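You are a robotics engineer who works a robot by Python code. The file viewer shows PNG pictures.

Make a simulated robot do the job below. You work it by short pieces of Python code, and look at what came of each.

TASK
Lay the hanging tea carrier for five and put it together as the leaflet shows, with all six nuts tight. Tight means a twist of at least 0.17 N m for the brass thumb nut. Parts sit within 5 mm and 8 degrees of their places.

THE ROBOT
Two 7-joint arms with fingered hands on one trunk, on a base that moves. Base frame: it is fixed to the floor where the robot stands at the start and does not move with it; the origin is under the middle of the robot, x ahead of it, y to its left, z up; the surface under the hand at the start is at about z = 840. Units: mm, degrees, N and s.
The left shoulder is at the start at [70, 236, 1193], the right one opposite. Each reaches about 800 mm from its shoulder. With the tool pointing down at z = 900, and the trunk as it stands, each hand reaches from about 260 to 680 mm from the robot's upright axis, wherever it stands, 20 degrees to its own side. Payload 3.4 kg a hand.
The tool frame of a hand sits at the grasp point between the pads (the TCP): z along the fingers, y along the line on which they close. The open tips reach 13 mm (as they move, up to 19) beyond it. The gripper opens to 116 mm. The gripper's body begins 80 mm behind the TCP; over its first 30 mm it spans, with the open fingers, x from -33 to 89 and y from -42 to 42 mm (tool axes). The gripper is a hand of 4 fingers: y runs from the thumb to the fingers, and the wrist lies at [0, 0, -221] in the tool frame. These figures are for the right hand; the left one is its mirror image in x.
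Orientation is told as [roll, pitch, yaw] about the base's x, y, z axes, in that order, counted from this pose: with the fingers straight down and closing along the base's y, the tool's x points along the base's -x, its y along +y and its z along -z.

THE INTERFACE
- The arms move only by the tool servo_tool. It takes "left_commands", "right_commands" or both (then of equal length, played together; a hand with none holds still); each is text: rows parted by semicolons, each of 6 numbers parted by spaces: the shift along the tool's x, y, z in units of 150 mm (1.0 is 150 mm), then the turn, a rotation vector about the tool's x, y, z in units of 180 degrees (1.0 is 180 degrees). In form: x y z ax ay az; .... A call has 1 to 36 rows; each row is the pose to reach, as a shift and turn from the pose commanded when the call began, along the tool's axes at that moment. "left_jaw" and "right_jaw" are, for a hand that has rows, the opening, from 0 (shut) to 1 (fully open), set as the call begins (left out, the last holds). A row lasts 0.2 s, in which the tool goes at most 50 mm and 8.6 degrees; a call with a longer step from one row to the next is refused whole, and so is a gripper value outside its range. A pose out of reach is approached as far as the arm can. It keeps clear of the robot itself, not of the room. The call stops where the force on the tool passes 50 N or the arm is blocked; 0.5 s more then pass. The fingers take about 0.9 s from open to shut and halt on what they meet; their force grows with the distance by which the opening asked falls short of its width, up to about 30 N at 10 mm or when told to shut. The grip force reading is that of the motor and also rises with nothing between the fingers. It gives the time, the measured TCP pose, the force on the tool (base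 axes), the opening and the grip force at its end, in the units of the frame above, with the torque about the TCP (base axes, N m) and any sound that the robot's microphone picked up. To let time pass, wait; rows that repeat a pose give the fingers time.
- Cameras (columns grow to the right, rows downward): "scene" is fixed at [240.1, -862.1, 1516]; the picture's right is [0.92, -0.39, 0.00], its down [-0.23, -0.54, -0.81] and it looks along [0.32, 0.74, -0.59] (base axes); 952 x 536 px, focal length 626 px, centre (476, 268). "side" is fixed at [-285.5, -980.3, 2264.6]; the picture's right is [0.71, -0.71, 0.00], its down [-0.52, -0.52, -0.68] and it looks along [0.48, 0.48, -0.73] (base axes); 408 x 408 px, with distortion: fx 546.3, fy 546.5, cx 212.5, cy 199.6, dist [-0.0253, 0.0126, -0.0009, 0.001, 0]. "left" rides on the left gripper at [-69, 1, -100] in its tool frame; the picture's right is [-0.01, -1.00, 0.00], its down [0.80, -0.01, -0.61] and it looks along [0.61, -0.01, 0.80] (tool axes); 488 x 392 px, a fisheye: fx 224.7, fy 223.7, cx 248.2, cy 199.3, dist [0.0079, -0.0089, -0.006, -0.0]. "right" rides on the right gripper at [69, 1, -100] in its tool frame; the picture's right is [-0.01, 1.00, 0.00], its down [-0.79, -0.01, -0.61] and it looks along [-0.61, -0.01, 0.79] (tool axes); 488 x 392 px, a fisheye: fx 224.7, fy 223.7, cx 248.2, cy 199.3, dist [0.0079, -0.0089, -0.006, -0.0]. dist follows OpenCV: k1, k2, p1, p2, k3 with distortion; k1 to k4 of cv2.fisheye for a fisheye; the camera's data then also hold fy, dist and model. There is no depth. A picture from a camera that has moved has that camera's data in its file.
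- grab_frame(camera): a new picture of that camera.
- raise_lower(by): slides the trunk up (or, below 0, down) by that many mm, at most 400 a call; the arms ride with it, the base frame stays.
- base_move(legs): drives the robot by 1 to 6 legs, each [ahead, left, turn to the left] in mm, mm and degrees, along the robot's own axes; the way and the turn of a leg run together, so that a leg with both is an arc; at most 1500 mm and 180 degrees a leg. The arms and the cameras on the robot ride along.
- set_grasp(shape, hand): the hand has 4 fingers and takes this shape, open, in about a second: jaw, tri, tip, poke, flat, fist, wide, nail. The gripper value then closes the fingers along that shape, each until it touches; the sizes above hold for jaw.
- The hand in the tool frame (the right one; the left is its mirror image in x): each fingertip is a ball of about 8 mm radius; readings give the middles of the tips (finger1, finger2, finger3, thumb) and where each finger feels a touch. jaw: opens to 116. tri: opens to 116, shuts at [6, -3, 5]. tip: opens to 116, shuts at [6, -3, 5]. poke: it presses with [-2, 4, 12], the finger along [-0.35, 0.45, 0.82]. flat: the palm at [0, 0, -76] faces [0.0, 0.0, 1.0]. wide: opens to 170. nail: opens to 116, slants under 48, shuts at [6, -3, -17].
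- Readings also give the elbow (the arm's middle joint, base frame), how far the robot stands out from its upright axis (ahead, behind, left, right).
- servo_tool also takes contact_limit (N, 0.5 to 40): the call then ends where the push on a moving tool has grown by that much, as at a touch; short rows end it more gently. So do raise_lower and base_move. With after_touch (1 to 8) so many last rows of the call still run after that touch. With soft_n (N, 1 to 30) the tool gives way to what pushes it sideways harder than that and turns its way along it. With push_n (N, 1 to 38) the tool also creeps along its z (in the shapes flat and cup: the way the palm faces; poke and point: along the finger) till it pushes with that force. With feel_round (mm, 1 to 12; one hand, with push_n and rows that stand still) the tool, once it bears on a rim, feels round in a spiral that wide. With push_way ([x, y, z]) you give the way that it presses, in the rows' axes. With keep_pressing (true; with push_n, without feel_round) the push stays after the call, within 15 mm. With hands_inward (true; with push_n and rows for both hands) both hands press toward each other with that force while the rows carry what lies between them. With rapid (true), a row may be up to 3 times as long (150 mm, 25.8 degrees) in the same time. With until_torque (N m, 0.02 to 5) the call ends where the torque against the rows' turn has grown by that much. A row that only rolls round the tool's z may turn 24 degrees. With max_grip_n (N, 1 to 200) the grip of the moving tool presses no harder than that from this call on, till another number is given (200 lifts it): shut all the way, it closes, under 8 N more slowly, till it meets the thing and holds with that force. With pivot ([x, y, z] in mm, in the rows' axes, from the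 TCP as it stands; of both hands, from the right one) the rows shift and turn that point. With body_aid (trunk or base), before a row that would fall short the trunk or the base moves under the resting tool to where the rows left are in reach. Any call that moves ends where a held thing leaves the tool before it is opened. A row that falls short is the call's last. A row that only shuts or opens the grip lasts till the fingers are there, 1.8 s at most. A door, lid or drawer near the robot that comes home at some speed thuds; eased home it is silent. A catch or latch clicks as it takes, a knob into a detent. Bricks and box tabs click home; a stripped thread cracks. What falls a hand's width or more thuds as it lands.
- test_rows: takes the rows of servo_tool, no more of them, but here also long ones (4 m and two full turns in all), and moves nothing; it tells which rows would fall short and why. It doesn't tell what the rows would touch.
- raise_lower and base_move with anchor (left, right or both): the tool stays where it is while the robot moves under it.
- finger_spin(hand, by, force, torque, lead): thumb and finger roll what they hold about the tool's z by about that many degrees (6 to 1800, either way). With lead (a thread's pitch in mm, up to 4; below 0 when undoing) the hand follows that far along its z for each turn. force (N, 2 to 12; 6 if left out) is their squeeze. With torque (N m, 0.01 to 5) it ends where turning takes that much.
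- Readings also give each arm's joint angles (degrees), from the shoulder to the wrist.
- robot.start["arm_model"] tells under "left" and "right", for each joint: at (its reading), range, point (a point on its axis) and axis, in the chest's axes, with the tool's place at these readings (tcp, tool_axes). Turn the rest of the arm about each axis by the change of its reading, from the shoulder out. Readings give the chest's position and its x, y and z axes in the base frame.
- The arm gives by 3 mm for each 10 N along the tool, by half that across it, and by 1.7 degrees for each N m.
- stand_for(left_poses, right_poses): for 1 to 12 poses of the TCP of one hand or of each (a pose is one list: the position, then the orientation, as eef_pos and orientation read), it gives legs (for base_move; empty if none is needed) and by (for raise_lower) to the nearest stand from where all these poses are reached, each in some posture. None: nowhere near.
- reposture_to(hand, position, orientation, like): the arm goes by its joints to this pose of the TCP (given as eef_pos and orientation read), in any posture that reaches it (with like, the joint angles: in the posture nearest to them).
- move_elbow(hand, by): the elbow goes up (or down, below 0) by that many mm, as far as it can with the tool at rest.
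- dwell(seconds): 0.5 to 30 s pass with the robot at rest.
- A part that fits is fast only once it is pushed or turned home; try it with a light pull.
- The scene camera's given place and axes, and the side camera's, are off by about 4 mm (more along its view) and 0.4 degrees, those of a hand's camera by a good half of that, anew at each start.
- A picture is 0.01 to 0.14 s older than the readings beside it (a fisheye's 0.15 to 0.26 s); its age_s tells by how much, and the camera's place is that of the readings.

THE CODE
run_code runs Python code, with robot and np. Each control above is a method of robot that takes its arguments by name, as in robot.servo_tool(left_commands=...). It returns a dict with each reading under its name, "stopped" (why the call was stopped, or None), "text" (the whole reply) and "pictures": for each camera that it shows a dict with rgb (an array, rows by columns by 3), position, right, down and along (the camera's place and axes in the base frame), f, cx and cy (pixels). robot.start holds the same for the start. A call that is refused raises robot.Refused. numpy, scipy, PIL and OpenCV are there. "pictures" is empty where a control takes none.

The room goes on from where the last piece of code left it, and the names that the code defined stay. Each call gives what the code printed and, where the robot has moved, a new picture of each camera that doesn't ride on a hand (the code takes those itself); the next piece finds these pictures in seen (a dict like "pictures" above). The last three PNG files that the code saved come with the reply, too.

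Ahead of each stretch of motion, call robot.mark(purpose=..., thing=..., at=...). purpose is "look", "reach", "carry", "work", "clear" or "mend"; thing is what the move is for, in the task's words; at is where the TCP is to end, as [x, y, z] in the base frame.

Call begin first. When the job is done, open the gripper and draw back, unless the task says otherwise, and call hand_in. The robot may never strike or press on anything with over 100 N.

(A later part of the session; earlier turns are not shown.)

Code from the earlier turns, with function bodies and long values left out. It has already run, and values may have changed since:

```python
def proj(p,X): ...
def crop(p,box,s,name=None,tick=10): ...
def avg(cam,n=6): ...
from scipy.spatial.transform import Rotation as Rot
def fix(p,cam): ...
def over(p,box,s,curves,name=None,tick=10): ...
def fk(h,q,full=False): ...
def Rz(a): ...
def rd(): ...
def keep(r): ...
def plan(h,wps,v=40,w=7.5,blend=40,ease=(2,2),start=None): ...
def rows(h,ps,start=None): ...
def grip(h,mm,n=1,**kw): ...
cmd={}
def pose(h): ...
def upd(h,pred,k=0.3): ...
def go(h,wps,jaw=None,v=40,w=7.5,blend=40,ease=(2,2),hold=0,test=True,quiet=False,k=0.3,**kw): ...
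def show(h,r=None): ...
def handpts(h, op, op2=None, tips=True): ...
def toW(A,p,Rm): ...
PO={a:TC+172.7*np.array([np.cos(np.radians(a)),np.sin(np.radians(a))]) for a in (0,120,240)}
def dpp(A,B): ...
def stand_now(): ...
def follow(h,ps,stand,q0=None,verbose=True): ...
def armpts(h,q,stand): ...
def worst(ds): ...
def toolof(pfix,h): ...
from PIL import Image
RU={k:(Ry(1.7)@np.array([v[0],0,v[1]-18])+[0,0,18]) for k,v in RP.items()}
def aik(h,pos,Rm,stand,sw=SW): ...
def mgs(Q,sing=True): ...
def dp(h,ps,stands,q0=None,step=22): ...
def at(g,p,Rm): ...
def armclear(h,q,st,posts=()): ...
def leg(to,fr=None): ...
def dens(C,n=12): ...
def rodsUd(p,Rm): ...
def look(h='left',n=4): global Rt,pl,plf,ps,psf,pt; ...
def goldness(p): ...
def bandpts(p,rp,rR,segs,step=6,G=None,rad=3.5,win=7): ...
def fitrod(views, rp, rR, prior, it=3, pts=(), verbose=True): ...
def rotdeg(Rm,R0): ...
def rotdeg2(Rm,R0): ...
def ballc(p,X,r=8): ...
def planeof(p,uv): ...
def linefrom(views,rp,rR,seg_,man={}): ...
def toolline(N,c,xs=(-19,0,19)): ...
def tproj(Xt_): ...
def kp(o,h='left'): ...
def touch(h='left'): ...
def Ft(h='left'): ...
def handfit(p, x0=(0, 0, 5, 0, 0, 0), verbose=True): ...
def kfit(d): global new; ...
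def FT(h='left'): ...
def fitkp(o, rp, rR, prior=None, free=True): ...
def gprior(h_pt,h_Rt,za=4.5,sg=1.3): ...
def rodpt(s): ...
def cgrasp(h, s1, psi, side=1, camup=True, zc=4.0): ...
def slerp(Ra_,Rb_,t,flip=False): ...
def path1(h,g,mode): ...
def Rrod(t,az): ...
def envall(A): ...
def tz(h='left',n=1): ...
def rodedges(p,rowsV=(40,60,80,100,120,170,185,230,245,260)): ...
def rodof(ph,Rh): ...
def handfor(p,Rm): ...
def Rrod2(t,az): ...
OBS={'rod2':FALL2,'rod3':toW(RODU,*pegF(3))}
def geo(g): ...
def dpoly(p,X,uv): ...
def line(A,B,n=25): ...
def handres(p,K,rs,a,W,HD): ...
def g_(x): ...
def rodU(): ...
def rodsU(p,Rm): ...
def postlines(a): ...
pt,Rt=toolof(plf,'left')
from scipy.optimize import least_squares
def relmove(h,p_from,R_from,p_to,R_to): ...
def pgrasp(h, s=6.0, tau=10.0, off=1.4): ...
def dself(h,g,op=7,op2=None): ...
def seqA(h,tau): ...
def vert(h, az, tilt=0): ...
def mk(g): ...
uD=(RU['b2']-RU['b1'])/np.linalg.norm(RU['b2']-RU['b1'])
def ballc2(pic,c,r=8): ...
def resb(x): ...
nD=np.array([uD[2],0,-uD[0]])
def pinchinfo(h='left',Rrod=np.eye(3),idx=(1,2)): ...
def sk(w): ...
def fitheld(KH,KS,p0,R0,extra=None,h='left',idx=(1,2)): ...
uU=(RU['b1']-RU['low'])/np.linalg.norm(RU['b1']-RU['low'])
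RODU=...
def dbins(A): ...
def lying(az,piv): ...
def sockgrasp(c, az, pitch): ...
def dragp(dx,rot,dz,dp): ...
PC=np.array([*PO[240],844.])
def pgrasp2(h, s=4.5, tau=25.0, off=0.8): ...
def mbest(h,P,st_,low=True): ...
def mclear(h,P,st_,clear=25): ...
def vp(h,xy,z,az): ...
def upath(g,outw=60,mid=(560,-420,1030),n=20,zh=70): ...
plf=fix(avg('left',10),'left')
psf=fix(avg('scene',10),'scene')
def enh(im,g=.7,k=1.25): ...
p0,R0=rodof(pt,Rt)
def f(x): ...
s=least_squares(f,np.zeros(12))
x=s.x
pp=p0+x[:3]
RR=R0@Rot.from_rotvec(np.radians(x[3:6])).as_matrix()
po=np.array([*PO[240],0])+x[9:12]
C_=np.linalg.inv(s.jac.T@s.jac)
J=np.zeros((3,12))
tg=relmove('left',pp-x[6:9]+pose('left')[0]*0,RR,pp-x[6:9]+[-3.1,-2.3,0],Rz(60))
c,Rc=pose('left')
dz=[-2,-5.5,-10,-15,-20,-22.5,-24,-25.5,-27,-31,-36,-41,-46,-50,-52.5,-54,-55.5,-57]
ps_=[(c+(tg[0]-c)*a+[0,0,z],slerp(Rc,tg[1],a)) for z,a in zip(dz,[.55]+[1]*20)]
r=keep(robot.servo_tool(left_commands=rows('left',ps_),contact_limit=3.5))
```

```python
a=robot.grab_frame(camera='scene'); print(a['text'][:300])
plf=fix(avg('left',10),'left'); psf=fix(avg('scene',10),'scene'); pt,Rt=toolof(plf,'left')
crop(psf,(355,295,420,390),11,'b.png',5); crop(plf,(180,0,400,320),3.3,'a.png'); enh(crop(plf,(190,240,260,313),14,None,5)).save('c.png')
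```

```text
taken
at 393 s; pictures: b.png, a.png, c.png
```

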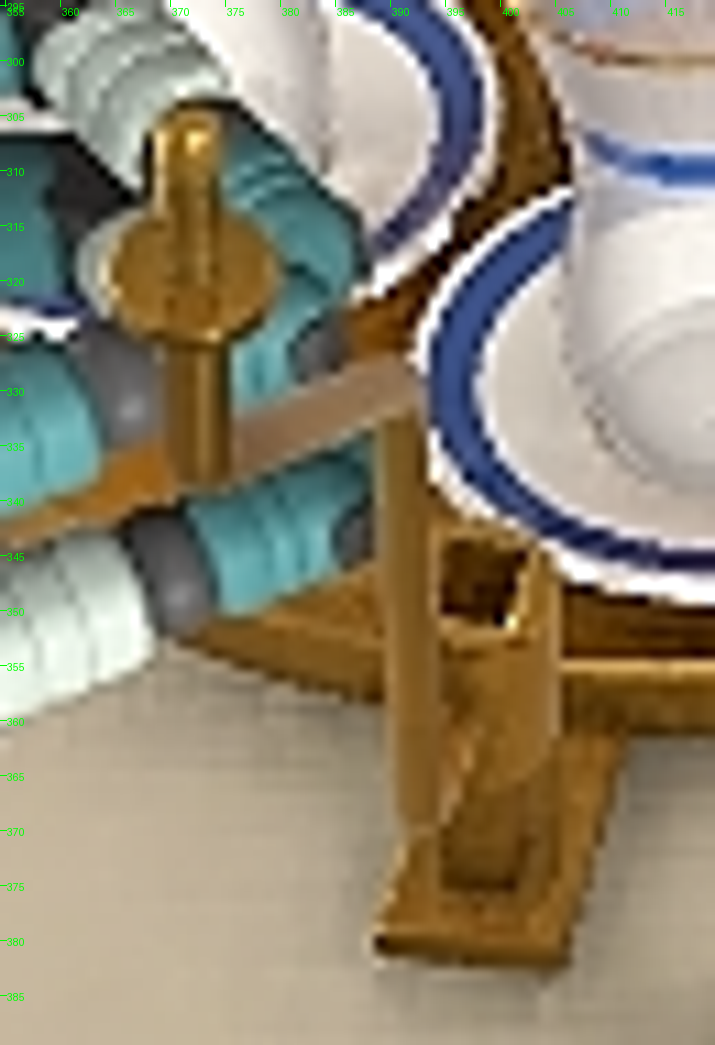

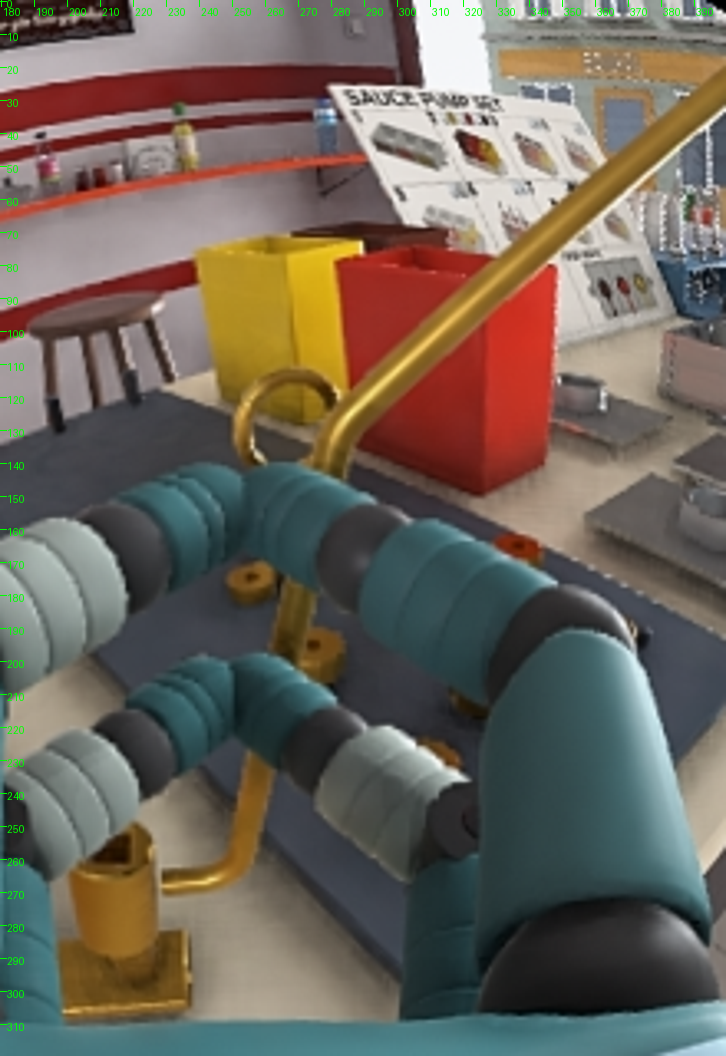

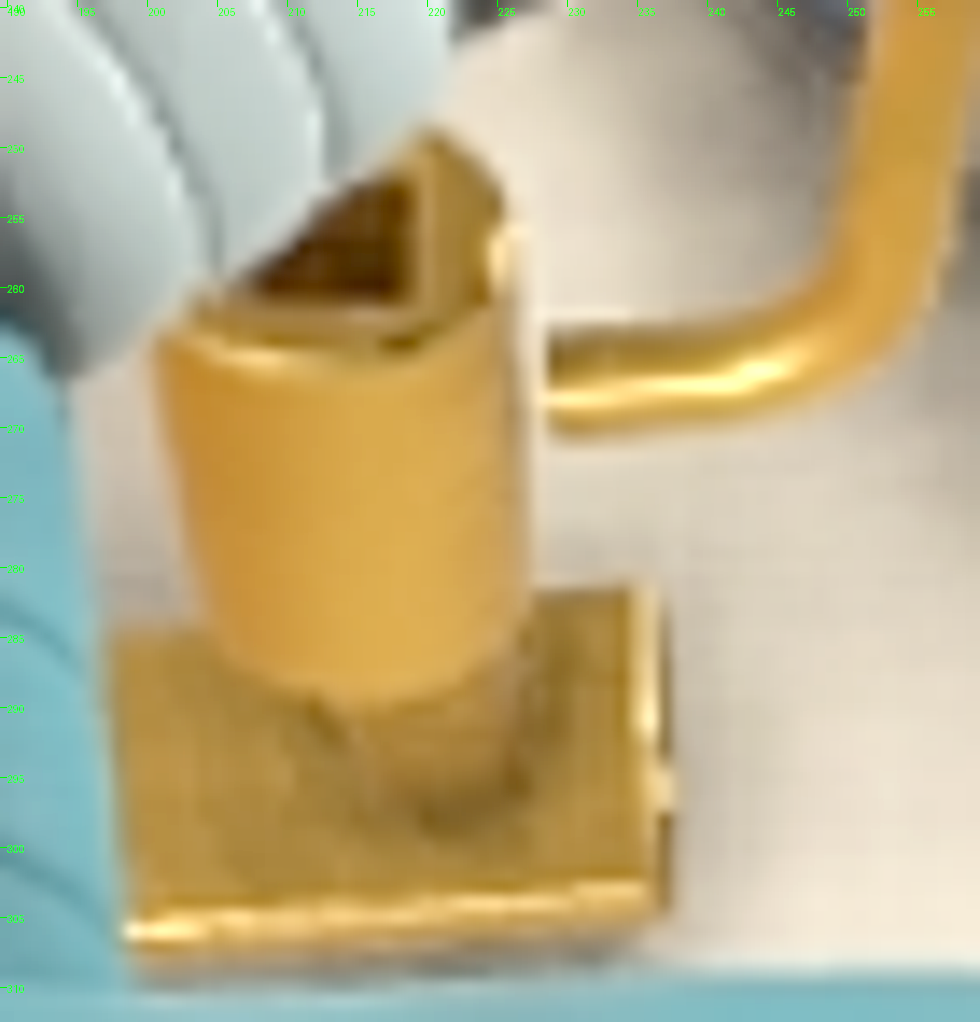

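```python
def fitC(KH,KS,p0,R0,onpost=True,hbs=2.5):
    def f(x):
        p=p0+x[:3]; Rm=R0@Rot.from_rotvec(np.radians(x[3:6])).as_matrix(); b=x[6:9]; r=[]
        for k,v in KH.items():
            q=proj(plf,(p+Rm@(RU[k] if isinstance(k,str) else rodpt(k))-b)[None])[0]; sg=1.5 if k in('low','b1') and v[1] is not None else .7
            r+=[(q[0]-v[0])/sg]+([(q[1]-v[1])/sg] if v[1] is not None else [])
        for k,v in KS.items():
            X=(p+Rm@RU[k]) if isinstance(k,str) else (np.array(rd()['left_fingertips'][k])@Rt.T+pt+b)
            r+=list((proj(psf,X[None])[0]-v)/(.6 if k in('sock','bot','col','tip') else 1))
        if onpost: r+=list(((p+Rm@[0,0,4])[:2]-PO[240])/1.)
        return np.array(r+list(b/hbs))
    s=least_squares(f,np.zeros(9)); x=s.x; print('res',s.fun.round(1))
    p=p0+x[:3]; Rm=R0@Rot.from_rotvec(np.radians(x[3:6])).as_matrix(); print('p',p.round(1),'rot',rotdeg(Rm,Rz(60)),'bias',x[6:].round(1)); return p,Rm,x[6:]
pC,RC,hb=fitC({'sock':(213.5,256.7),'bot':(215.8,280.5),'low':(253,265.5),'b1':(279,133)},{'tip':(372,306),'col':(372,319.5),'b2':(372.7,338),'b1':(390.8,329.5),'low':(392.5,369.5),'sock':(398.3,347.5)},PC+[0,0,22],Rz(60))
Rk=toW(RODU,pC,RC); OBS['rod2']=Rk
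gP=pgrasp('left',4.5,0,0.6)
# hand: closing axis normal to the rod's plane, but kept nearer to vertical
Gp=at(pgrasp('left',4.5,5,0.6),pC,RC); print(Gp[0],Gp[1].round(2),dpp(toW(handpts('left',17,tips=False),*Gp),Rk[Rk[:,2]>1030]))
c,Rc=pose('left'); st=stand_now()
for zt in (1350,1400,1430):
    s_=(*st[:3],zt); up=zt-st[3]; b0=(c-42*Rc[:,2]+[0,0,4+up],Rc)
    wps=[(b0[0]+[22,10,10],slerp(Rc,Gp[1],.55),30),(Gp[0]+[6,12,42],Gp[1],20),Gp]
    B=plan('left',wps,start=b0); turn=[at(gP,PC+[0,0,52],Rz(a)) for a in np.arange(60,-121,-10)]+[at(gP,PC,Rz(-120))]
    q0=follow('left',[(c-42*Rc[:,2]+[0,0,4],Rc)],st,verbose=False)[0][0]
    m,Q=dp('left',[b0]+B+turn,s_,q0=q0,step=22); print(zt,round(m),None if Q is None else Q[[0,len(B)//2,len(B),-1]].round().tolist(),worst([envall(toW(handpts('left',17),*b)) for b in B[:-3]]))
```

```text
res [-0.5 -0.5  1.6  0.3 -2.4  0.9 -0.  -0.  -0.2  0.2  0.3  0.2 -0.2 -0.3
  0.1 -0.4  0.6 -0.3 -0.7 -0.1  0.2 -0.7  0.2  0.8 -0.6]
p [ 390.9 -205.7  869.8] rot [ 7.37 -8.09 -0.62] bias [ 0.4  2.1 -1.5]
[ 380.67169542 -256.46353229  998.13304988] [[-0.51 -0.86  0.01]
 [-0.83  0.5   0.26]
 [-0.22  0.13 -0.97]] 31.947109477890685
1350 2 [[-32.0, 6.0, 79.0, 78.0, 120.0, -98.0, -20.0], [-16.0, -18.0, 90.0, 130.0, 61.0, -81.0, 47.0], [-34.0, 25.0, 41.0, 127.0, 26.0, -108.0, 150.0], [-28.0, 33.0, 52.0, 100.0, 43.0, -103.0, -46.0]] {'leaf': 327, 'glass': 114, 'bins': 247, 'table': 139, 'spider': 180, 'rod3': 175, 'rod1': 174, 'rod2': 27}
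1400 6 [[-32.0, 6.0, 79.0, 78.0, 120.0, -98.0, -20.0], [-31.0, -17.0, 79.0, 131.0, 62.0, -69.0, 58.0], [-31.0, 19.0, 37.0, 121.0, 18.0, -101.0, 146.0], [-29.0, 33.0, 47.0, 94.0, 43.0, -94.0, -46.0]] {'leaf': 330, 'glass': 128, 'bins': 249, 'table': 184, 'spider': 185, 'rod3': 176, 'rod1': 170, 'rod2': 34}
1430 6 [[-32.0, 6.0, 79.0, 78.0, 120.0, -98.0, -20.0], [-31.0, -17.0, 79.0, 131.0, 62.0, -69.0, 58.0], [-25.0, 10.0, 38.0, 117.0, 9.0, -98.0, 138.0], [-28.0, 32.0, 44.0, 90.0, 41.0, -89.0, -47.0]] {'leaf': 332, 'glass': 132, 'bins': 251, 'table': 189, 'spider': 188, 'rod3': 177, 'rod1': 170, 'rod2': 38}
at 393 s; pictures: none, as the robot has not moved
```

```python
Gh=(Gp[0]-38*Gp[1][:,2]+6*(RC@[1,0,0]),Gp[1])
def wline(a,b,n=12,bul=(0,0,0)):
    wa=a[0]-221*a[1][:,2]; wb=b[0]-221*b[1][:,2]; o=[]
    for t in np.linspace(0,1,n+1)[1:]:
        Rm=slerp(a[1],b[1],t); o.append((wa+(wb-wa)*t+4*t*(1-t)*np.array(bul)+221*Rm[:,2],Rm,0))
    return o
for zt in (1400,1430):
  for bul in ((0,0,0),(-20,20,0),(-20,30,30),(0,40,40),(-30,50,20)):
    s_=(*st[:3],zt); up=zt-st[3]; b0=(c-42*Rc[:,2]+[0,0,4+up],Rc)
    wps=wline(b0,Gh,12,bul)+[Gp]; B=plan('left',wps,start=b0)
    o=follow('left',B,s_,q0=q0,verbose=False); qq=np.array([a[0] for a in o])
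    m,Q=dp('left',[b0]+B,s_,q0=q0,step=22); print(zt,bul,round(m),round(mgs(qq).min()),qq[-1].round(),len(B),worst([envall(toW(handpts('left',17),*b)) for b in B[:-3]]))
```

```text
1400 (0, 0, 0) 13 5 [  -3.   -9.   54.  121.  -15. -102.  109.] 20 {'leaf': 285, 'glass': 67, 'bins': 231, 'table': 150, 'spider': 162, 'rod3': 120, 'rod1': 113, 'rod2': 25}
1400 (-20, 20, 0) 13 4 [  -6.   -7.   52.  121.  -12. -103.  112.] 20 {'leaf': 301, 'glass': 67, 'bins': 237, 'table': 150, 'spider': 166, 'rod3': 121, 'rod1': 104, 'rod2': 23}
1400 (-20, 30, 30) 13 3 [ -11.   -3.   48.  121.   -7. -104.  118.] 20 {'leaf': 313, 'glass': 92, 'bins': 241, 'table': 172, 'spider': 172, 'rod3': 109, 'rod1': 93, 'rod2': 29}
1400 (0, 40, 40) 13 3 [ -14.   -0.   47.  121.   -4. -104.  122.] 20 {'leaf': 303, 'glass': 95, 'bins': 242, 'table': 174, 'spider': 172, 'rod3': 87, 'rod1': 75, 'rod2': 33}
1400 (-30, 50, 20) 13 3 [ -12.   -2.   47.  121.   -5. -104.  120.] 20 {'leaf': 316, 'glass': 85, 'bins': 245, 'table': 166, 'spider': 173, 'rod3': 107, 'rod1': 85, 'rod2': 27}
1430 (0, 0, 0) 15 11 [ -1. -12.  56. 117. -18. -96. 107.] 20 {'leaf': 290, 'glass': 78, 'bins': 232, 'table': 159, 'spider': 163, 'rod3': 118, 'rod1': 110, 'rod2': 26}
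1430 (-20, 20, 0) 15 11 [ -4. -11.  54. 117. -15. -96. 110.] 20 {'leaf': 305, 'glass': 78, 'bins': 237, 'table': 159, 'spider': 167, 'rod3': 119, 'rod1': 101, 'rod2': 24}
1430 (-20, 30, 30) 15 10 [ -9.  -7.  50. 117. -11. -98. 115.] 20 {'leaf': 317, 'glass': 101, 'bins': 241, 'table': 174, 'spider': 173, 'rod3': 108, 'rod1': 94, 'rod2': 30}
1430 (0, 40, 40) 15 10 [-11.  -5.  48. 117.  -8. -98. 119.] 20 {'leaf': 307, 'glass': 103, 'bins': 242, 'table': 176, 'spider': 173, 'rod3': 87, 'rod1': 78, 'rod2': 35}
1430 (-30, 50, 20) 15 10 [-10.  -6.  49. 117.  -9. -98. 117.] 20 {'leaf': 318, 'glass': 94, 'bins': 245, 'table': 171, 'spider': 175, 'rod3': 105, 'rod1': 84, 'rod2': 29}
at 393 s; pictures: none, as the robot has not moved
```

```python
robot.mark(purpose='mend',thing='second rod, leaning on its post: take it from above',at=[float(v) for v in Gp[0]])
go('left',[(c-42*Rc[:,2]+[0,0,4],Rc)],v=20,ease=(1,1),k=0)
r=keep(robot.raise_lower(by=float(1425-rd()['chest position'][2]))); cmd.clear(); show('left')
psf=fix(avg('scene',8),'scene'); over(psf,(350,285,420,390),10,rodsUd(pC,RC),'b.png',5)
wps=wline(pose('left'),Gh,12,(-10,15,5)); B=plan('left',wps); print(robot.test_rows(left_commands=rows('left',B+[Gp]))['text'])
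```

```text
t 394.7  | pos [327.7, -216.4, 973.7] ori [80.9, -81.8, -114.2] F [-0.4, -0.3, 0.1] T [0.0, 0.0, 0.01] w 0.0 grip 9.5 q [ -28.    5.   84.   78.  115. -102.  -18.]
t 396.8  | pos [327.3, -215.8, 1108.1] ori [80.8, -81.8, -114.1] F [0.0, 0.2, -0.2] T [0.02, 0.0, 0.0] w 0.0 grip 8.8 q [ -28.    5.   84.   78.  116. -102.  -17.]
every row is in reach
left fingertips at the last pose, as now bent (base frame): [[386.0, -237.0, 997.0], [367.0, -269.0, 990.0], [374.0, -274.0, 988.0], [396.0, -243.0, 997.0]]
at 397 s; pictures: scene, side, b.png
```

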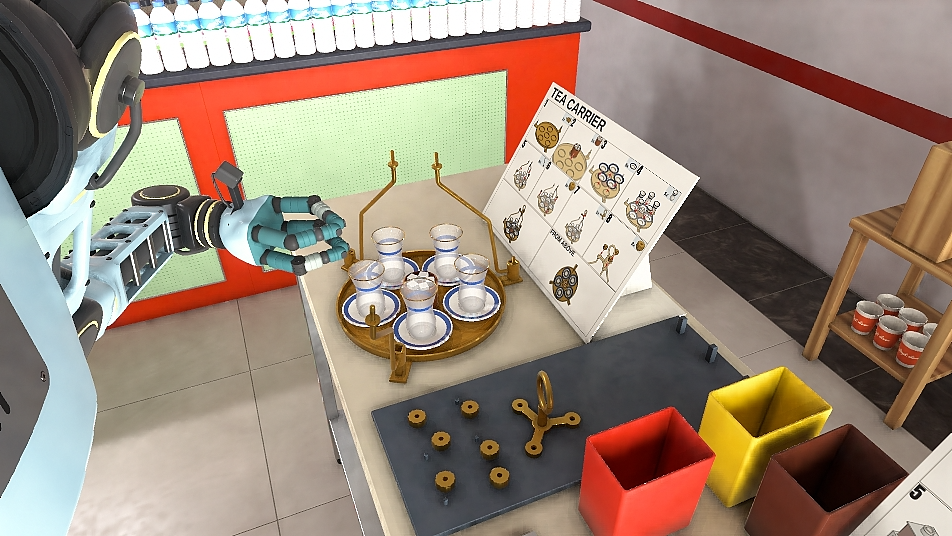

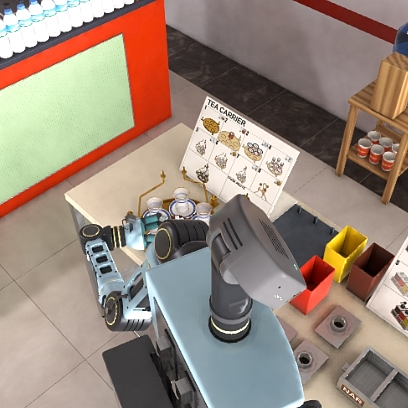

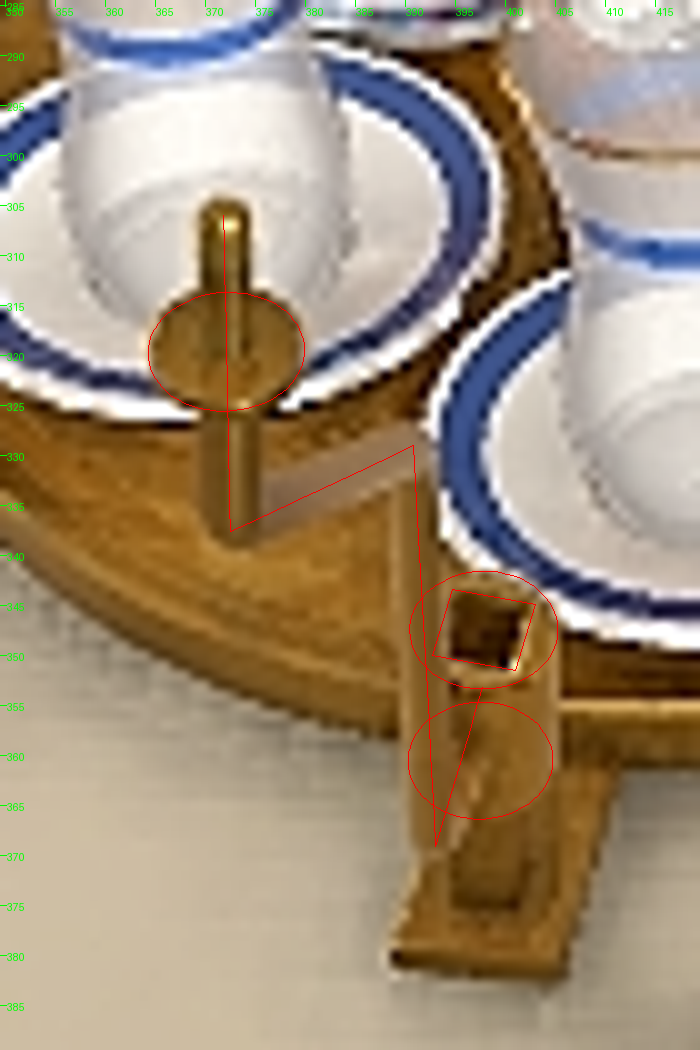

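```python
go('left',wps[:-1]+[(*Gh,15),Gp],jaw=22,v=36,w=7.5,ease=(2,4),hold=3,k=0)
look('left',8); T=np.array(rd()['left_fingertips']); TW=T@Rt.T+pt; print(T,pt,rd()['left_elbow'])
over(psf,(345,285,430,390),10,rodsUd(pC,RC)+[ballc2(psf,t) for t in TW],'b.png',5)
over(plf,(190,70,310,310),4.5,rodsUd(pC,RC)+[ballc2(plf,t) for t in TW],'a.png')
```

```text
t 401.7  | pos [380.4, -258.0, 995.5] ori [7.8, -12.9, 57.7] F [-0.1, 0.1, -0.1] T [0.01, -0.04, 0.05] w 21.8 grip 0.1 q [ -9.  -7.  50. 118. -10. -99. 115.]
      left_mean force: [0.17, 0.15, 0.47]
[[-19.2  18.3   5.4]
 [ 19.4  19.    4.7]
 [ 18.9 -18.8   4.9]
 [-18.8 -19.5   3.7]] [ 381.8446601  -256.87866004  996.52757539] [122.8, -468.1, 1146.1]
at 402 s; pictures: scene, side, b.png, a.png
```

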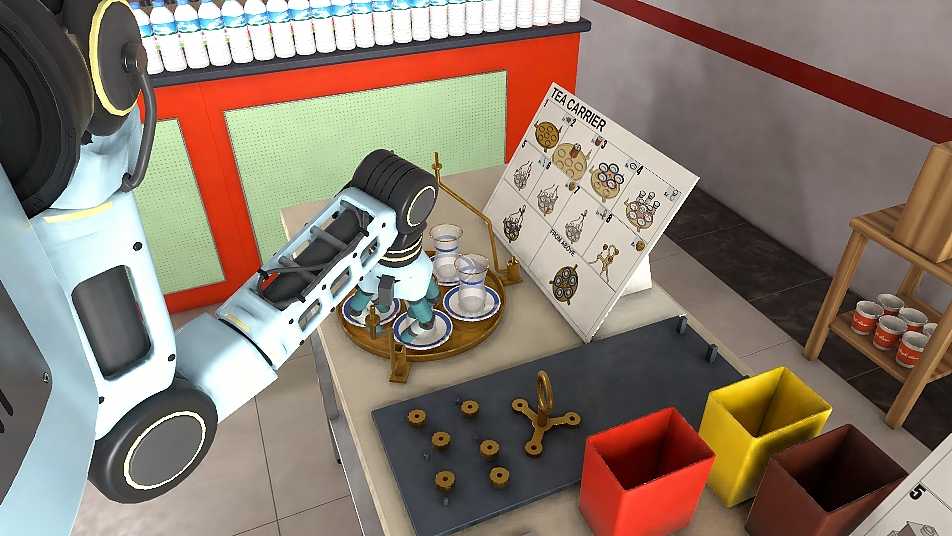

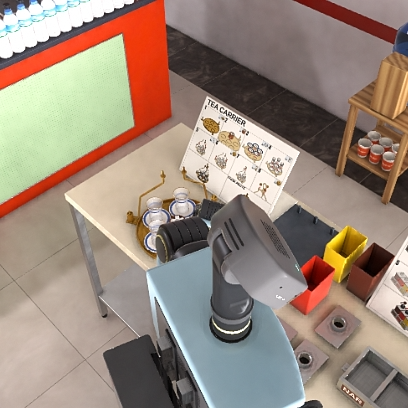

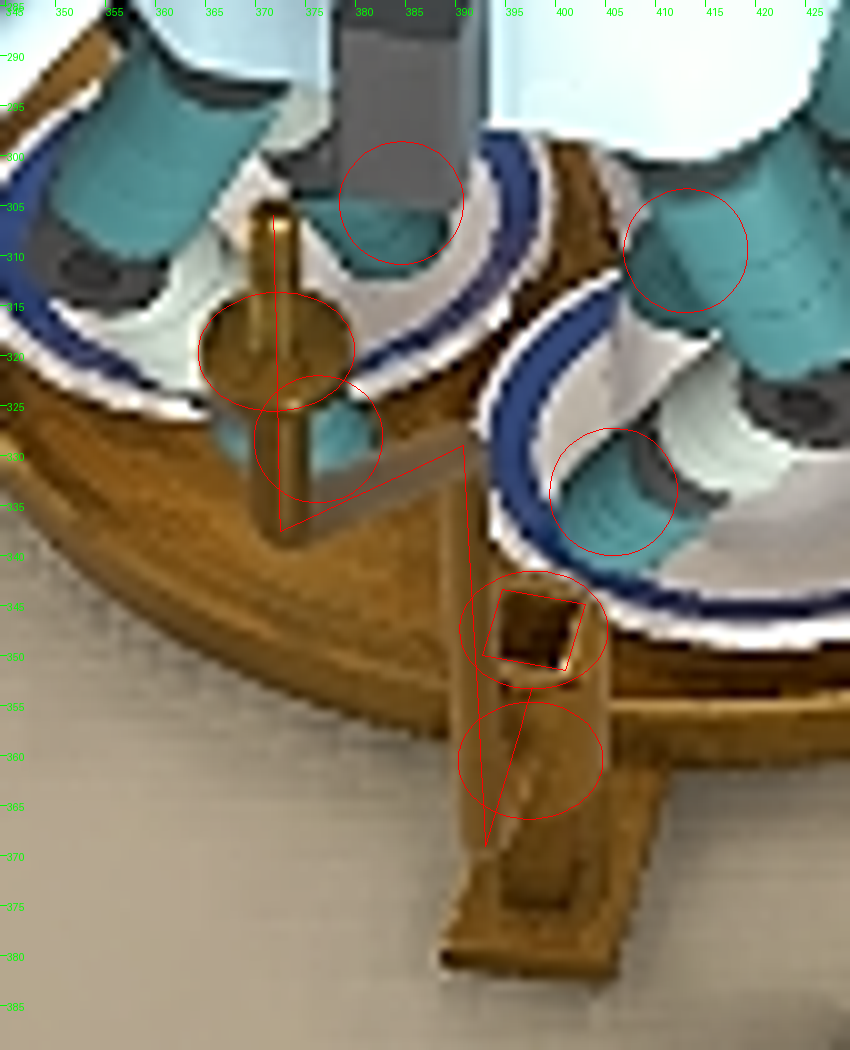

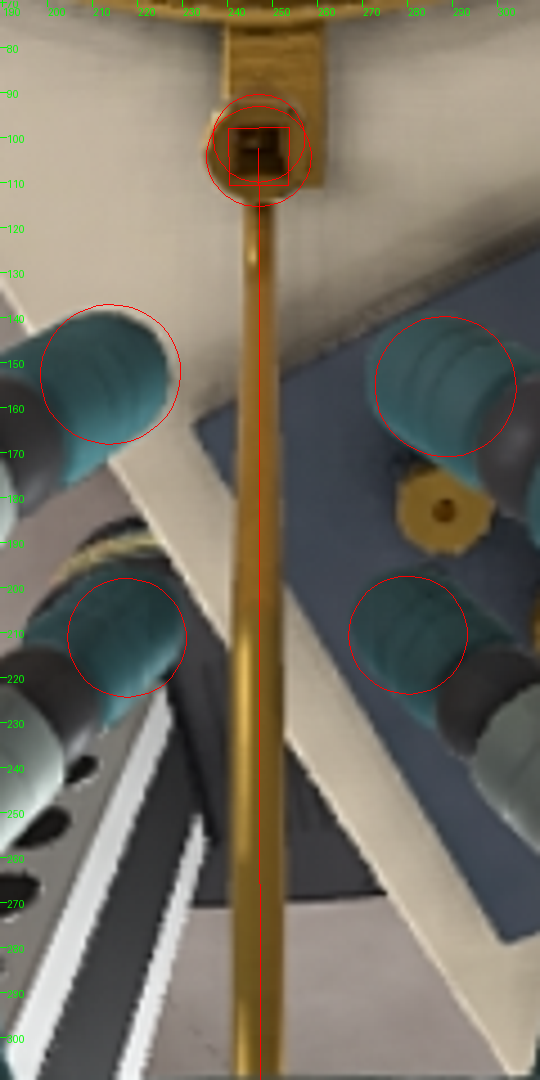

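```python
st=stand_now(); c,Rc=pose('left'); qn=np.array(rd()['left_joint angles']); g5=pgrasp('left',4.5,5,0.6)
rp=[(pC+(PC+[0,0,27]-pC)*t,slerp(RC,Rz(60),t)) for t in np.linspace(0,1,4)]+[(PC+[0,0,z],Rz(60)) for z in (35,45,53)]+[(PC+[0,0,53],Rz(a)) for a in np.arange(52,-121,-8)]+[(PC+[0,0,z],Rz(-120)) for z in (35,20,0)]
hs=[at(g5,*a) for a in rp]
Q=aik('left',c,Rc,st); Q=Q[(mgs(Q)>3)&(np.abs(Q-qn).max(1)<90)]
for q in Q:
    o=follow('left',hs,st,q0=q,verbose=False); qq=np.array([a[0] for a in o]); el=fk('left',q,True)[2][3][2]+st[3]
    cl=[dpp(armpts('left',a,st),toW(RODU,*b)) for a,b in zip(qq,rp)]
    print(q.round(),'elbow z',round(el),'margin',mgs(qq).min().round(),'arm-rod',round(min(cl)),np.argmin(cl),'others',round(min(dpp(armpts('left',a,st),np.vstack([OBS['rod1'],OBS['rod3']])) for a in qq)),'end',qq[-1].round())
print(worst([envall(toW(handpts('left',7),*b)) for b in hs[4:]]))
```

```text
[ -6.  -8.  52. 118. -12. -98. 113.] elbow z 1149 margin 5.0 arm-rod 8 8 others 123 end [-31.  39.  42.  86.  51. -90. -46.]
[-10.  -5.  50. 118.  -9. -99. 117.] elbow z 1150 margin 5.0 arm-rod 9 8 others 123 end [-33.  41.  41.  86.  54. -88. -44.]
[ -13.   -3.   47.  118.   -5. -100.  121.] elbow z 1152 margin 5.0 arm-rod 12 9 others 123 end [-35.  43.  40.  86.  57. -86. -43.]
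[ -16.    1.   45.  118.   -2. -100.  125.] elbow z 1155 margin 6.0 arm-rod 15 9 others 123 end [-37.  45.  39.  86.  59. -84. -42.]
[ -19.    4.   43.  118.    2. -100.  129.] elbow z 1160 margin 7.0 arm-rod 18 9 others 123 end [-39.  46.  38.  86.  62. -82. -41.]
[ -22.    7.   41.  118.    5. -100.  133.] elbow z 1166 margin 8.0 arm-rod 22 10 others 123 end [-41.  48.  37.  86.  64. -80. -40.]
[-25.  11.  39. 118.   9. -99. 137.] elbow z 1174 margin 10.0 arm-rod 26 10 others 123 end [-43.  50.  36.  86.  66. -78. -39.]
[-28.  14.  37. 118.  13. -98. 141.] elbow z 1182 margin 12.0 arm-rod 30 10 others 123 end [-46.  52.  36.  86.  69. -77. -38.]
[-31.  18.  36. 118.  16. -97. 145.] elbow z 1192 margin 12.0 arm-rod 35 11 others 123 end [-48.  54.  35.  86.  71. -75. -37.]
[-34.  21.  34. 118.  19. -96. 149.] elbow z 1203 margin 10.0 arm-rod 39 11 others 123 end [-50.  56.  35.  86.  73. -73. -37.]
[-36.  25.  33. 118.  23. -95. 153.] elbow z 1215 margin 7.0 arm-rod 42 11 others 123 end [-52.  58.  35.  86.  75. -71. -36.]
[-39.  29.  32. 118.  26. -93. 157.] elbow z 1227 margin 5.0 arm-rod 46 11 others 123 end [-55.  59.  35.  86.  78. -69. -35.]
[-42.  33.  31. 118.  29. -91. 160.] elbow z 1241 margin 2.0 arm-rod 50 11 others 123 end [-57.  61.  35.  86.  80. -67. -35.]
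[-45.  36.  31. 118.  32. -89. 164.] elbow z 1255 margin 2.0 arm-rod 53 12 others 123 end [-57.  61.  35.  86.  80. -67. -35.]
[-47.  40.  30. 118.  34. -87. 167.] elbow z 1270 margin 2.0 arm-rod 55 13 others 123 end [-57.  61.  35.  86.  80. -67. -35.]
{'leaf': 269, 'glass': 31, 'bins': 254, 'table': 120, 'spider': 176, 'rod3': 97, 'rod1': 97, 'rod2': 13}
at 402 s; pictures: none, as the robot has not moved
```

```python
r=keep(robot.move_elbow(hand='left',by=50)); cmd.clear(); show('left'); print(rd()['left_elbow'])
look('left',8); T=np.array(rd()['left_fingertips']); TW=T@Rt.T+pt; print(T,pt)
over(psf,(355,295,425,360),14,rodsUd(pC,RC)+[ballc2(psf,t) for t in TW],'b.png',5)
over(plf,(195,80,305,240),6,rodsUd(pC,RC)+[ballc2(plf,t) for t in TW],'a.png')
mid=(TW[1]+TW[2])/2; loc=RC.T@(mid-pC)-RU['b1']; print('s',loc@uD,'off',loc@nD,'y',loc[1],'ball line',RC.T@(TW[1]-TW[2]))
```

```text
t 403.1  | pos [381.3, -257.2, 995.6] ori [7.9, -12.9, 57.7] F [0.0, -0.6, -0.2] T [0.02, -0.04, -0.03] w 21.8 grip 0.0 q [-32.  19.  35. 118.  17. -96. 147.]
[72.5, -331.0, 1200.6]
[[-19.2  18.3   5.4]
 [ 19.4  19.    4.7]
 [ 18.9 -18.8   4.9]
 [-18.8 -19.5   3.7]] [ 382.35305889 -256.30616645  996.60479223]
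s 2.5074198608721616 off -1.5699547547774446 y -1.27034145051855 ball line [-0.15358115 37.80285595  0.2247114 ]
at 403 s; pictures: scene, side, b.png, a.png
```

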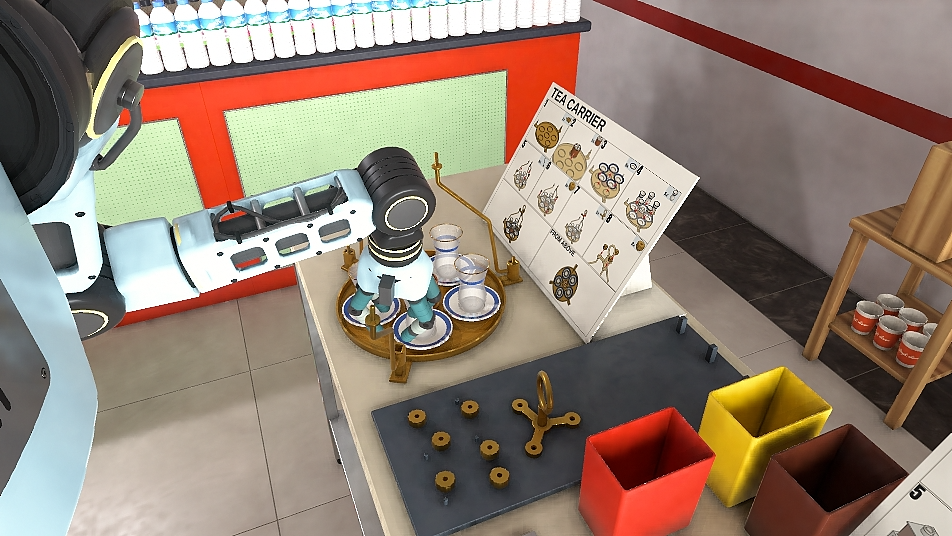

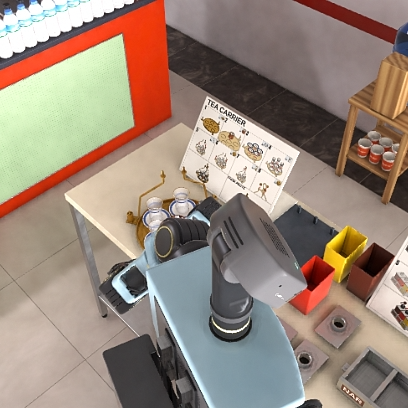

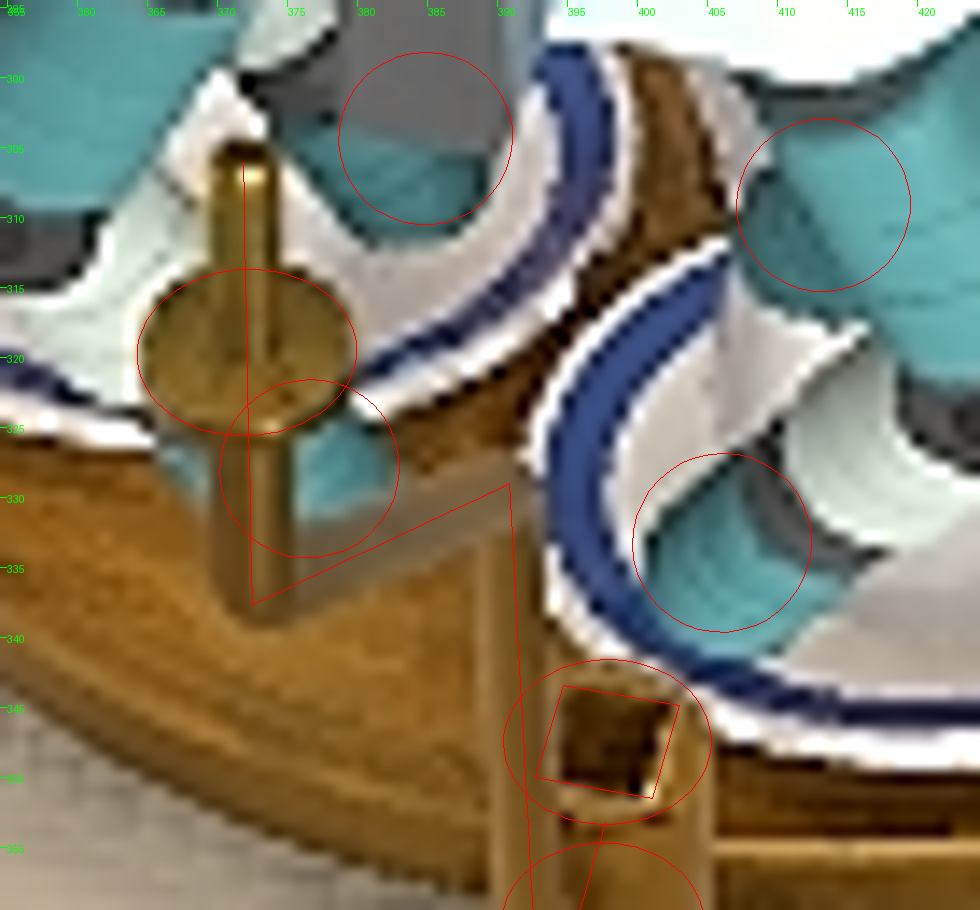

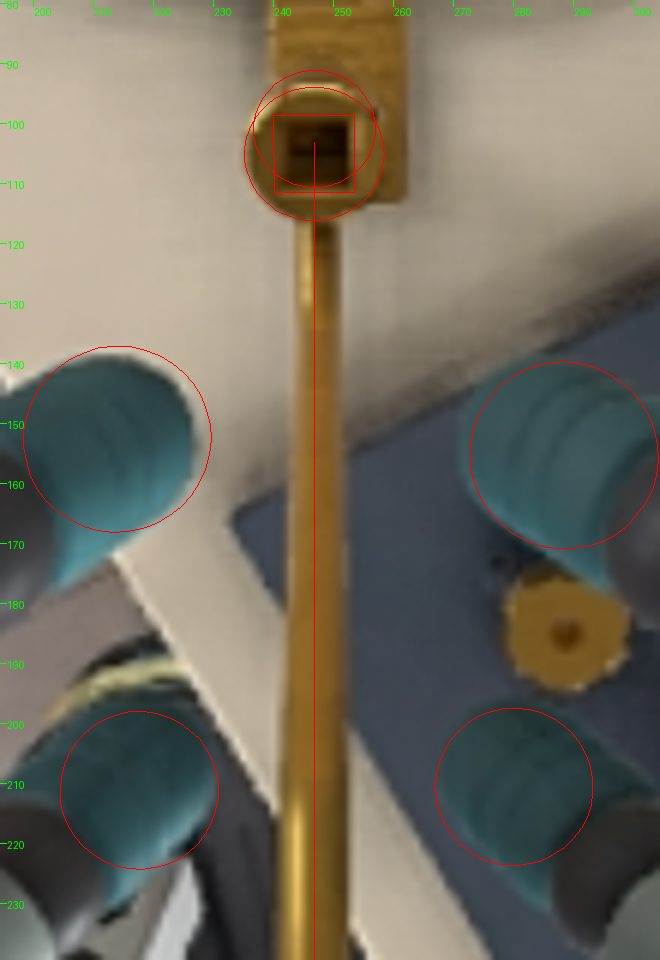

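```python
pC,RC,hb=fitC({'sock':(247.1,104.6),'b1':(247,None),30:(246.7,None)},{'tip':(372,306),'col':(372,319.5),'b2':(372.7,338),'b1':(390.8,329.5),'low':(392.5,369.5),'sock':(398.3,347.5),2:(406.8,335.2),0:(383.3,306.2),3:(412.7,311.5)},pC,RC,hbs=4)
TW=T@Rt.T+pt+hb; mid=(TW[1]+TW[2])/2; loc=RC.T@(mid-pC)-RU['b1']; print('s',loc@uD,'off',loc@nD,'y',loc[1])
d=RC@(5.2*uD-1.3*nD-loc); print(d)
c,Rc=pose('left'); go('left',[(c+d,Rc)],jaw=13,v=4,ease=(0,0),hold=2,k=0)
look('left',8); T=np.array(rd()['left_fingertips']); TW=T@Rt.T+pt+hb; mid=(TW[1]+TW[2])/2; loc=RC.T@(mid-pC)-RU['b1']; print('s',loc@uD,'off',loc@nD,'y',loc[1])
over(psf,(355,295,425,360),14,rodsUd(pC,RC)+[ballc2(psf,t) for t in TW],'b.png',5)
over(plf,(195,80,305,240),6,rodsUd(pC-hb,RC)+[ballc2(plf,t-hb) for t in TW],'a.png')
```

```text
res [-0.2 -0.2  0.   0.3 -0.2  0.1  0.1  0.1 -0.4 -0.4  0.2 -0.3  0.4 -0.2
 -0.6  0.3 -1.  -0.   1.4  0.1  0.4 -0.4  0.1 -0.2 -0.1 -0.  -0.8]
p [ 390.8 -205.2  869. ] rot [ 7.73 -7.96 -1.23] bias [-0.5 -0.  -3.1]
s 1.7413862590363671 off -3.9133916881507247 y -1.2286666196877782
[-1.13608221 -0.64073592  4.31279741]
t 404.4  | pos [379.9, -256.7, 1001.0] ori [7.8, -12.8, 57.7] F [0.7, 0.2, -0.8] T [-0.03, 0.0, 0.0] w 12.5 grip 0.1 q [-32.  19.  35. 119.  18. -97. 147.]
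      left_mean force: [-0.03, 0.35, -0.21]
s 5.853429769346924 off -3.123147249638731 y 1.0430583703846068
at 404 s; pictures: scene, side, b.png, a.png
```

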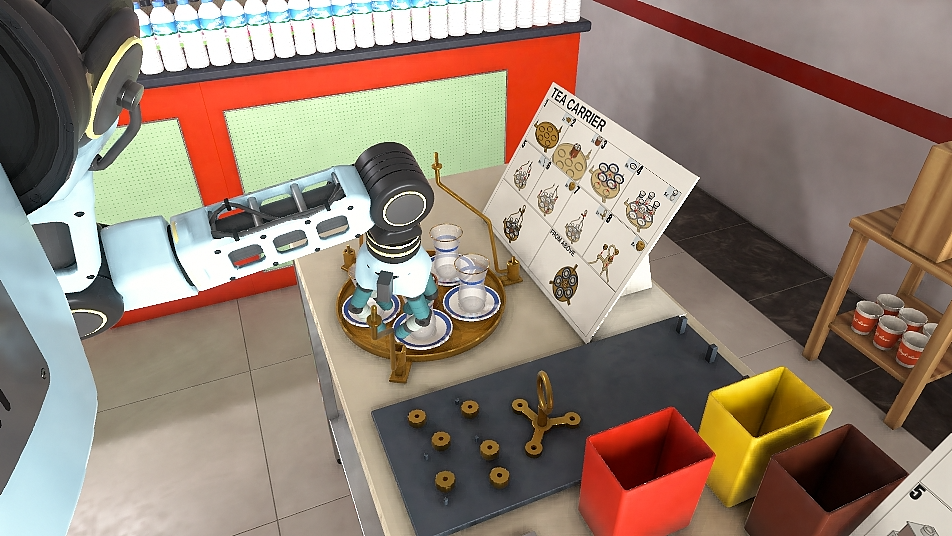

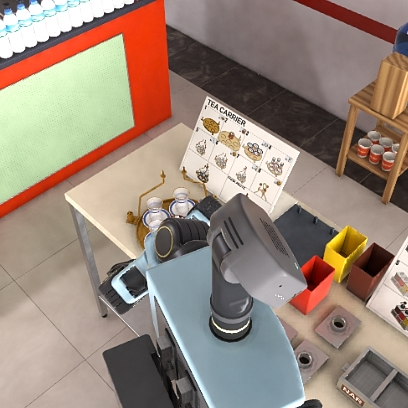

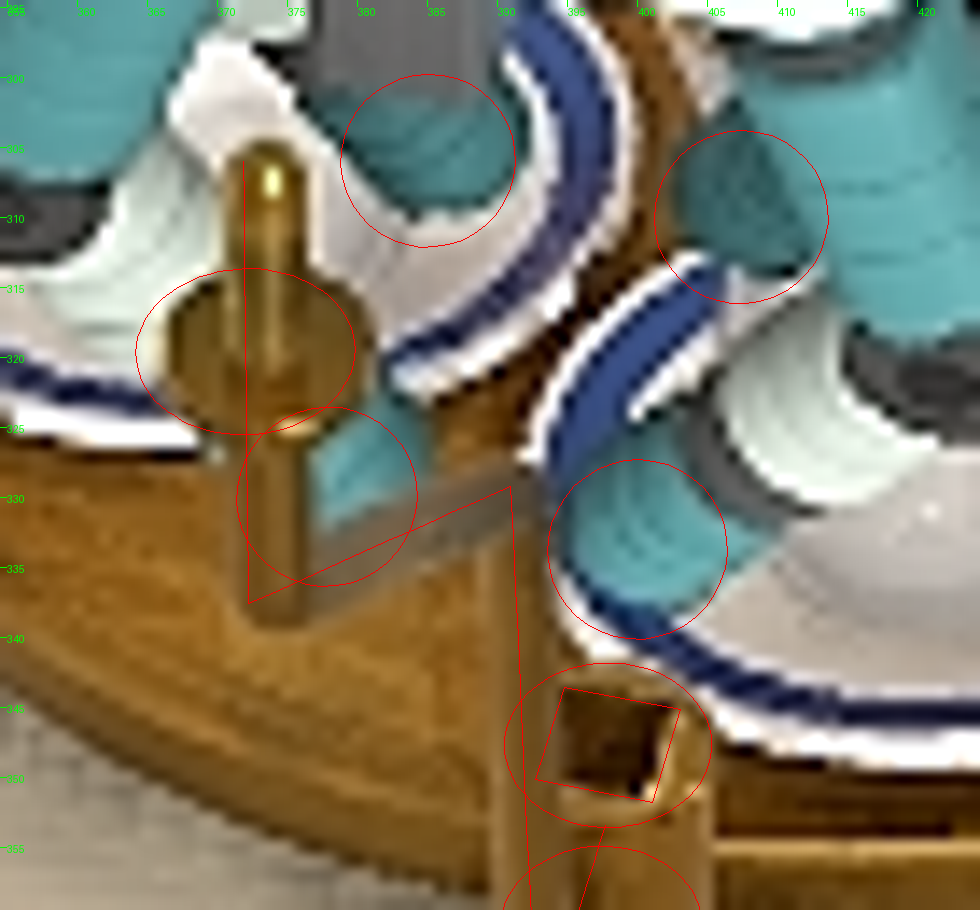

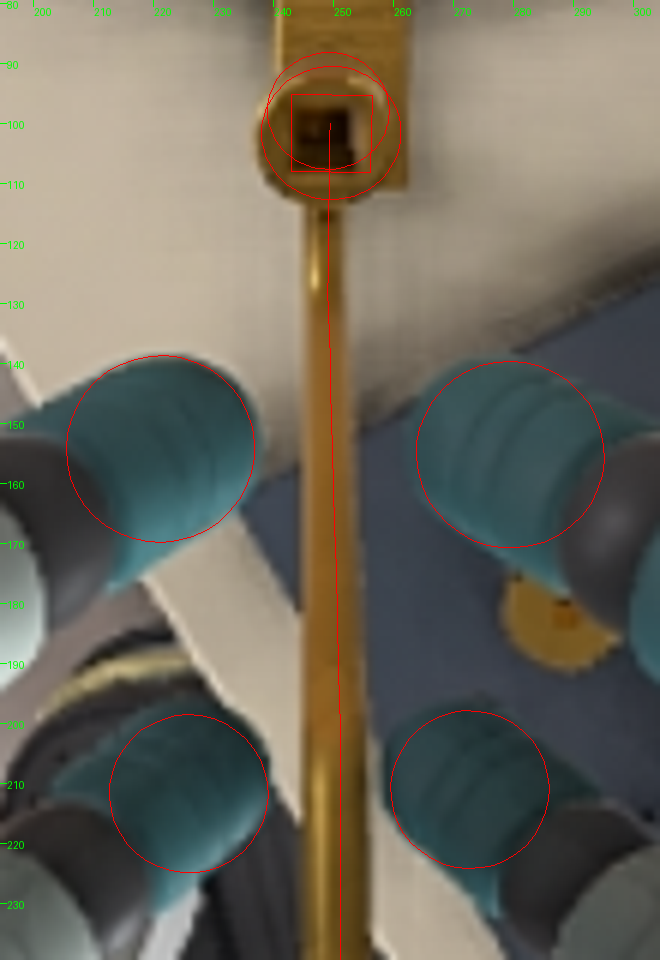

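```python
pC,RC,hb=fitC({'sock':(248.8,102.5),'b1':(250,None),30:(250.7,None)},{'tip':(373.6,306.5),'col':(373.6,319.7),'b2':(374.2,338),'b1':(391.3,329.6),'sock':(398.4,347.7),2:(400.4,332),0:(386,303.6),3:(408.5,308.3)},pC,RC,hbs=4)
TW=T@Rt.T+pt+hb; mid=(TW[1]+TW[2])/2; loc=RC.T@(mid-pC)-RU['b1']; print('s',loc@uD,'off',loc@nD,'y',loc[1])
```

```text
res [-0.2 -0.1  0.3  0.2 -0.3 -0.3  0.1  0.3 -0.2 -0.   0.1 -0.2 -0.7  0.2
  0.7 -0.2  0.1  0.4 -0.  -0.2  0.4 -0.1  0.3  0.  -0.1]
p [ 391.1 -205.1  868.5] rot [ 7.21 -8.01  0.12] bias [ 1.1  0.  -0.4]
s 7.434202872077215 off -0.1817349143941584 y 0.5693316616135051
at 404 s; pictures: none, as the robot has not moved
```

```python
d=RC@(5.3*uD-1.2*nD-loc)*0.85; print(d)
c,Rc=pose('left'); go('left',[(c+d,Rc)],v=4,ease=(0,0),hold=1,k=0,quiet=True)
grip('left',0,1,max_grip_n=6); print(tz()); pinchinfo('left',RC)
look('left',8); T=np.array(rd()['left_fingertips']); TW=T@Rt.T+pt+hb
over(psf,(355,295,425,380),12,rodsUd(pC,RC),'b.png',5)
over(plf,(195,80,305,240),6,rodsUd(pC-hb,RC),'a.png')
```

```text
[ 0.66797927  0.66482782 -1.84010615]
t 406.0  | pos [381.6, -256.8, 998.9] ori [7.8, -12.7, 57.7] F [1.0, -0.2, 0.0] T [-0.02, 0.02, 0.02] w 0.0 grip 6.0 q [-32.  19.  35. 118.  17. -97. 147.]
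      left_mean force: [0.15, -0.01, 0.24] / left_touch: [-, [18.7, 3.4, 3.6], [19.1, -2.8, 5.0], -]
touch z [nan, 3.6, 5.0, nan] mean 4.30 | tips z 4.62 y [7.6, 10.3, -9.2, -4.8] | w 0.0 N 6.0
touch (along, up-out, y): [(0.2, 0.5, -6.9), (-0.1, 0.3, 6.4)] w 0.0 N 6.0 t 406.0
at 406 s; pictures: scene, side, b.png, a.png
```

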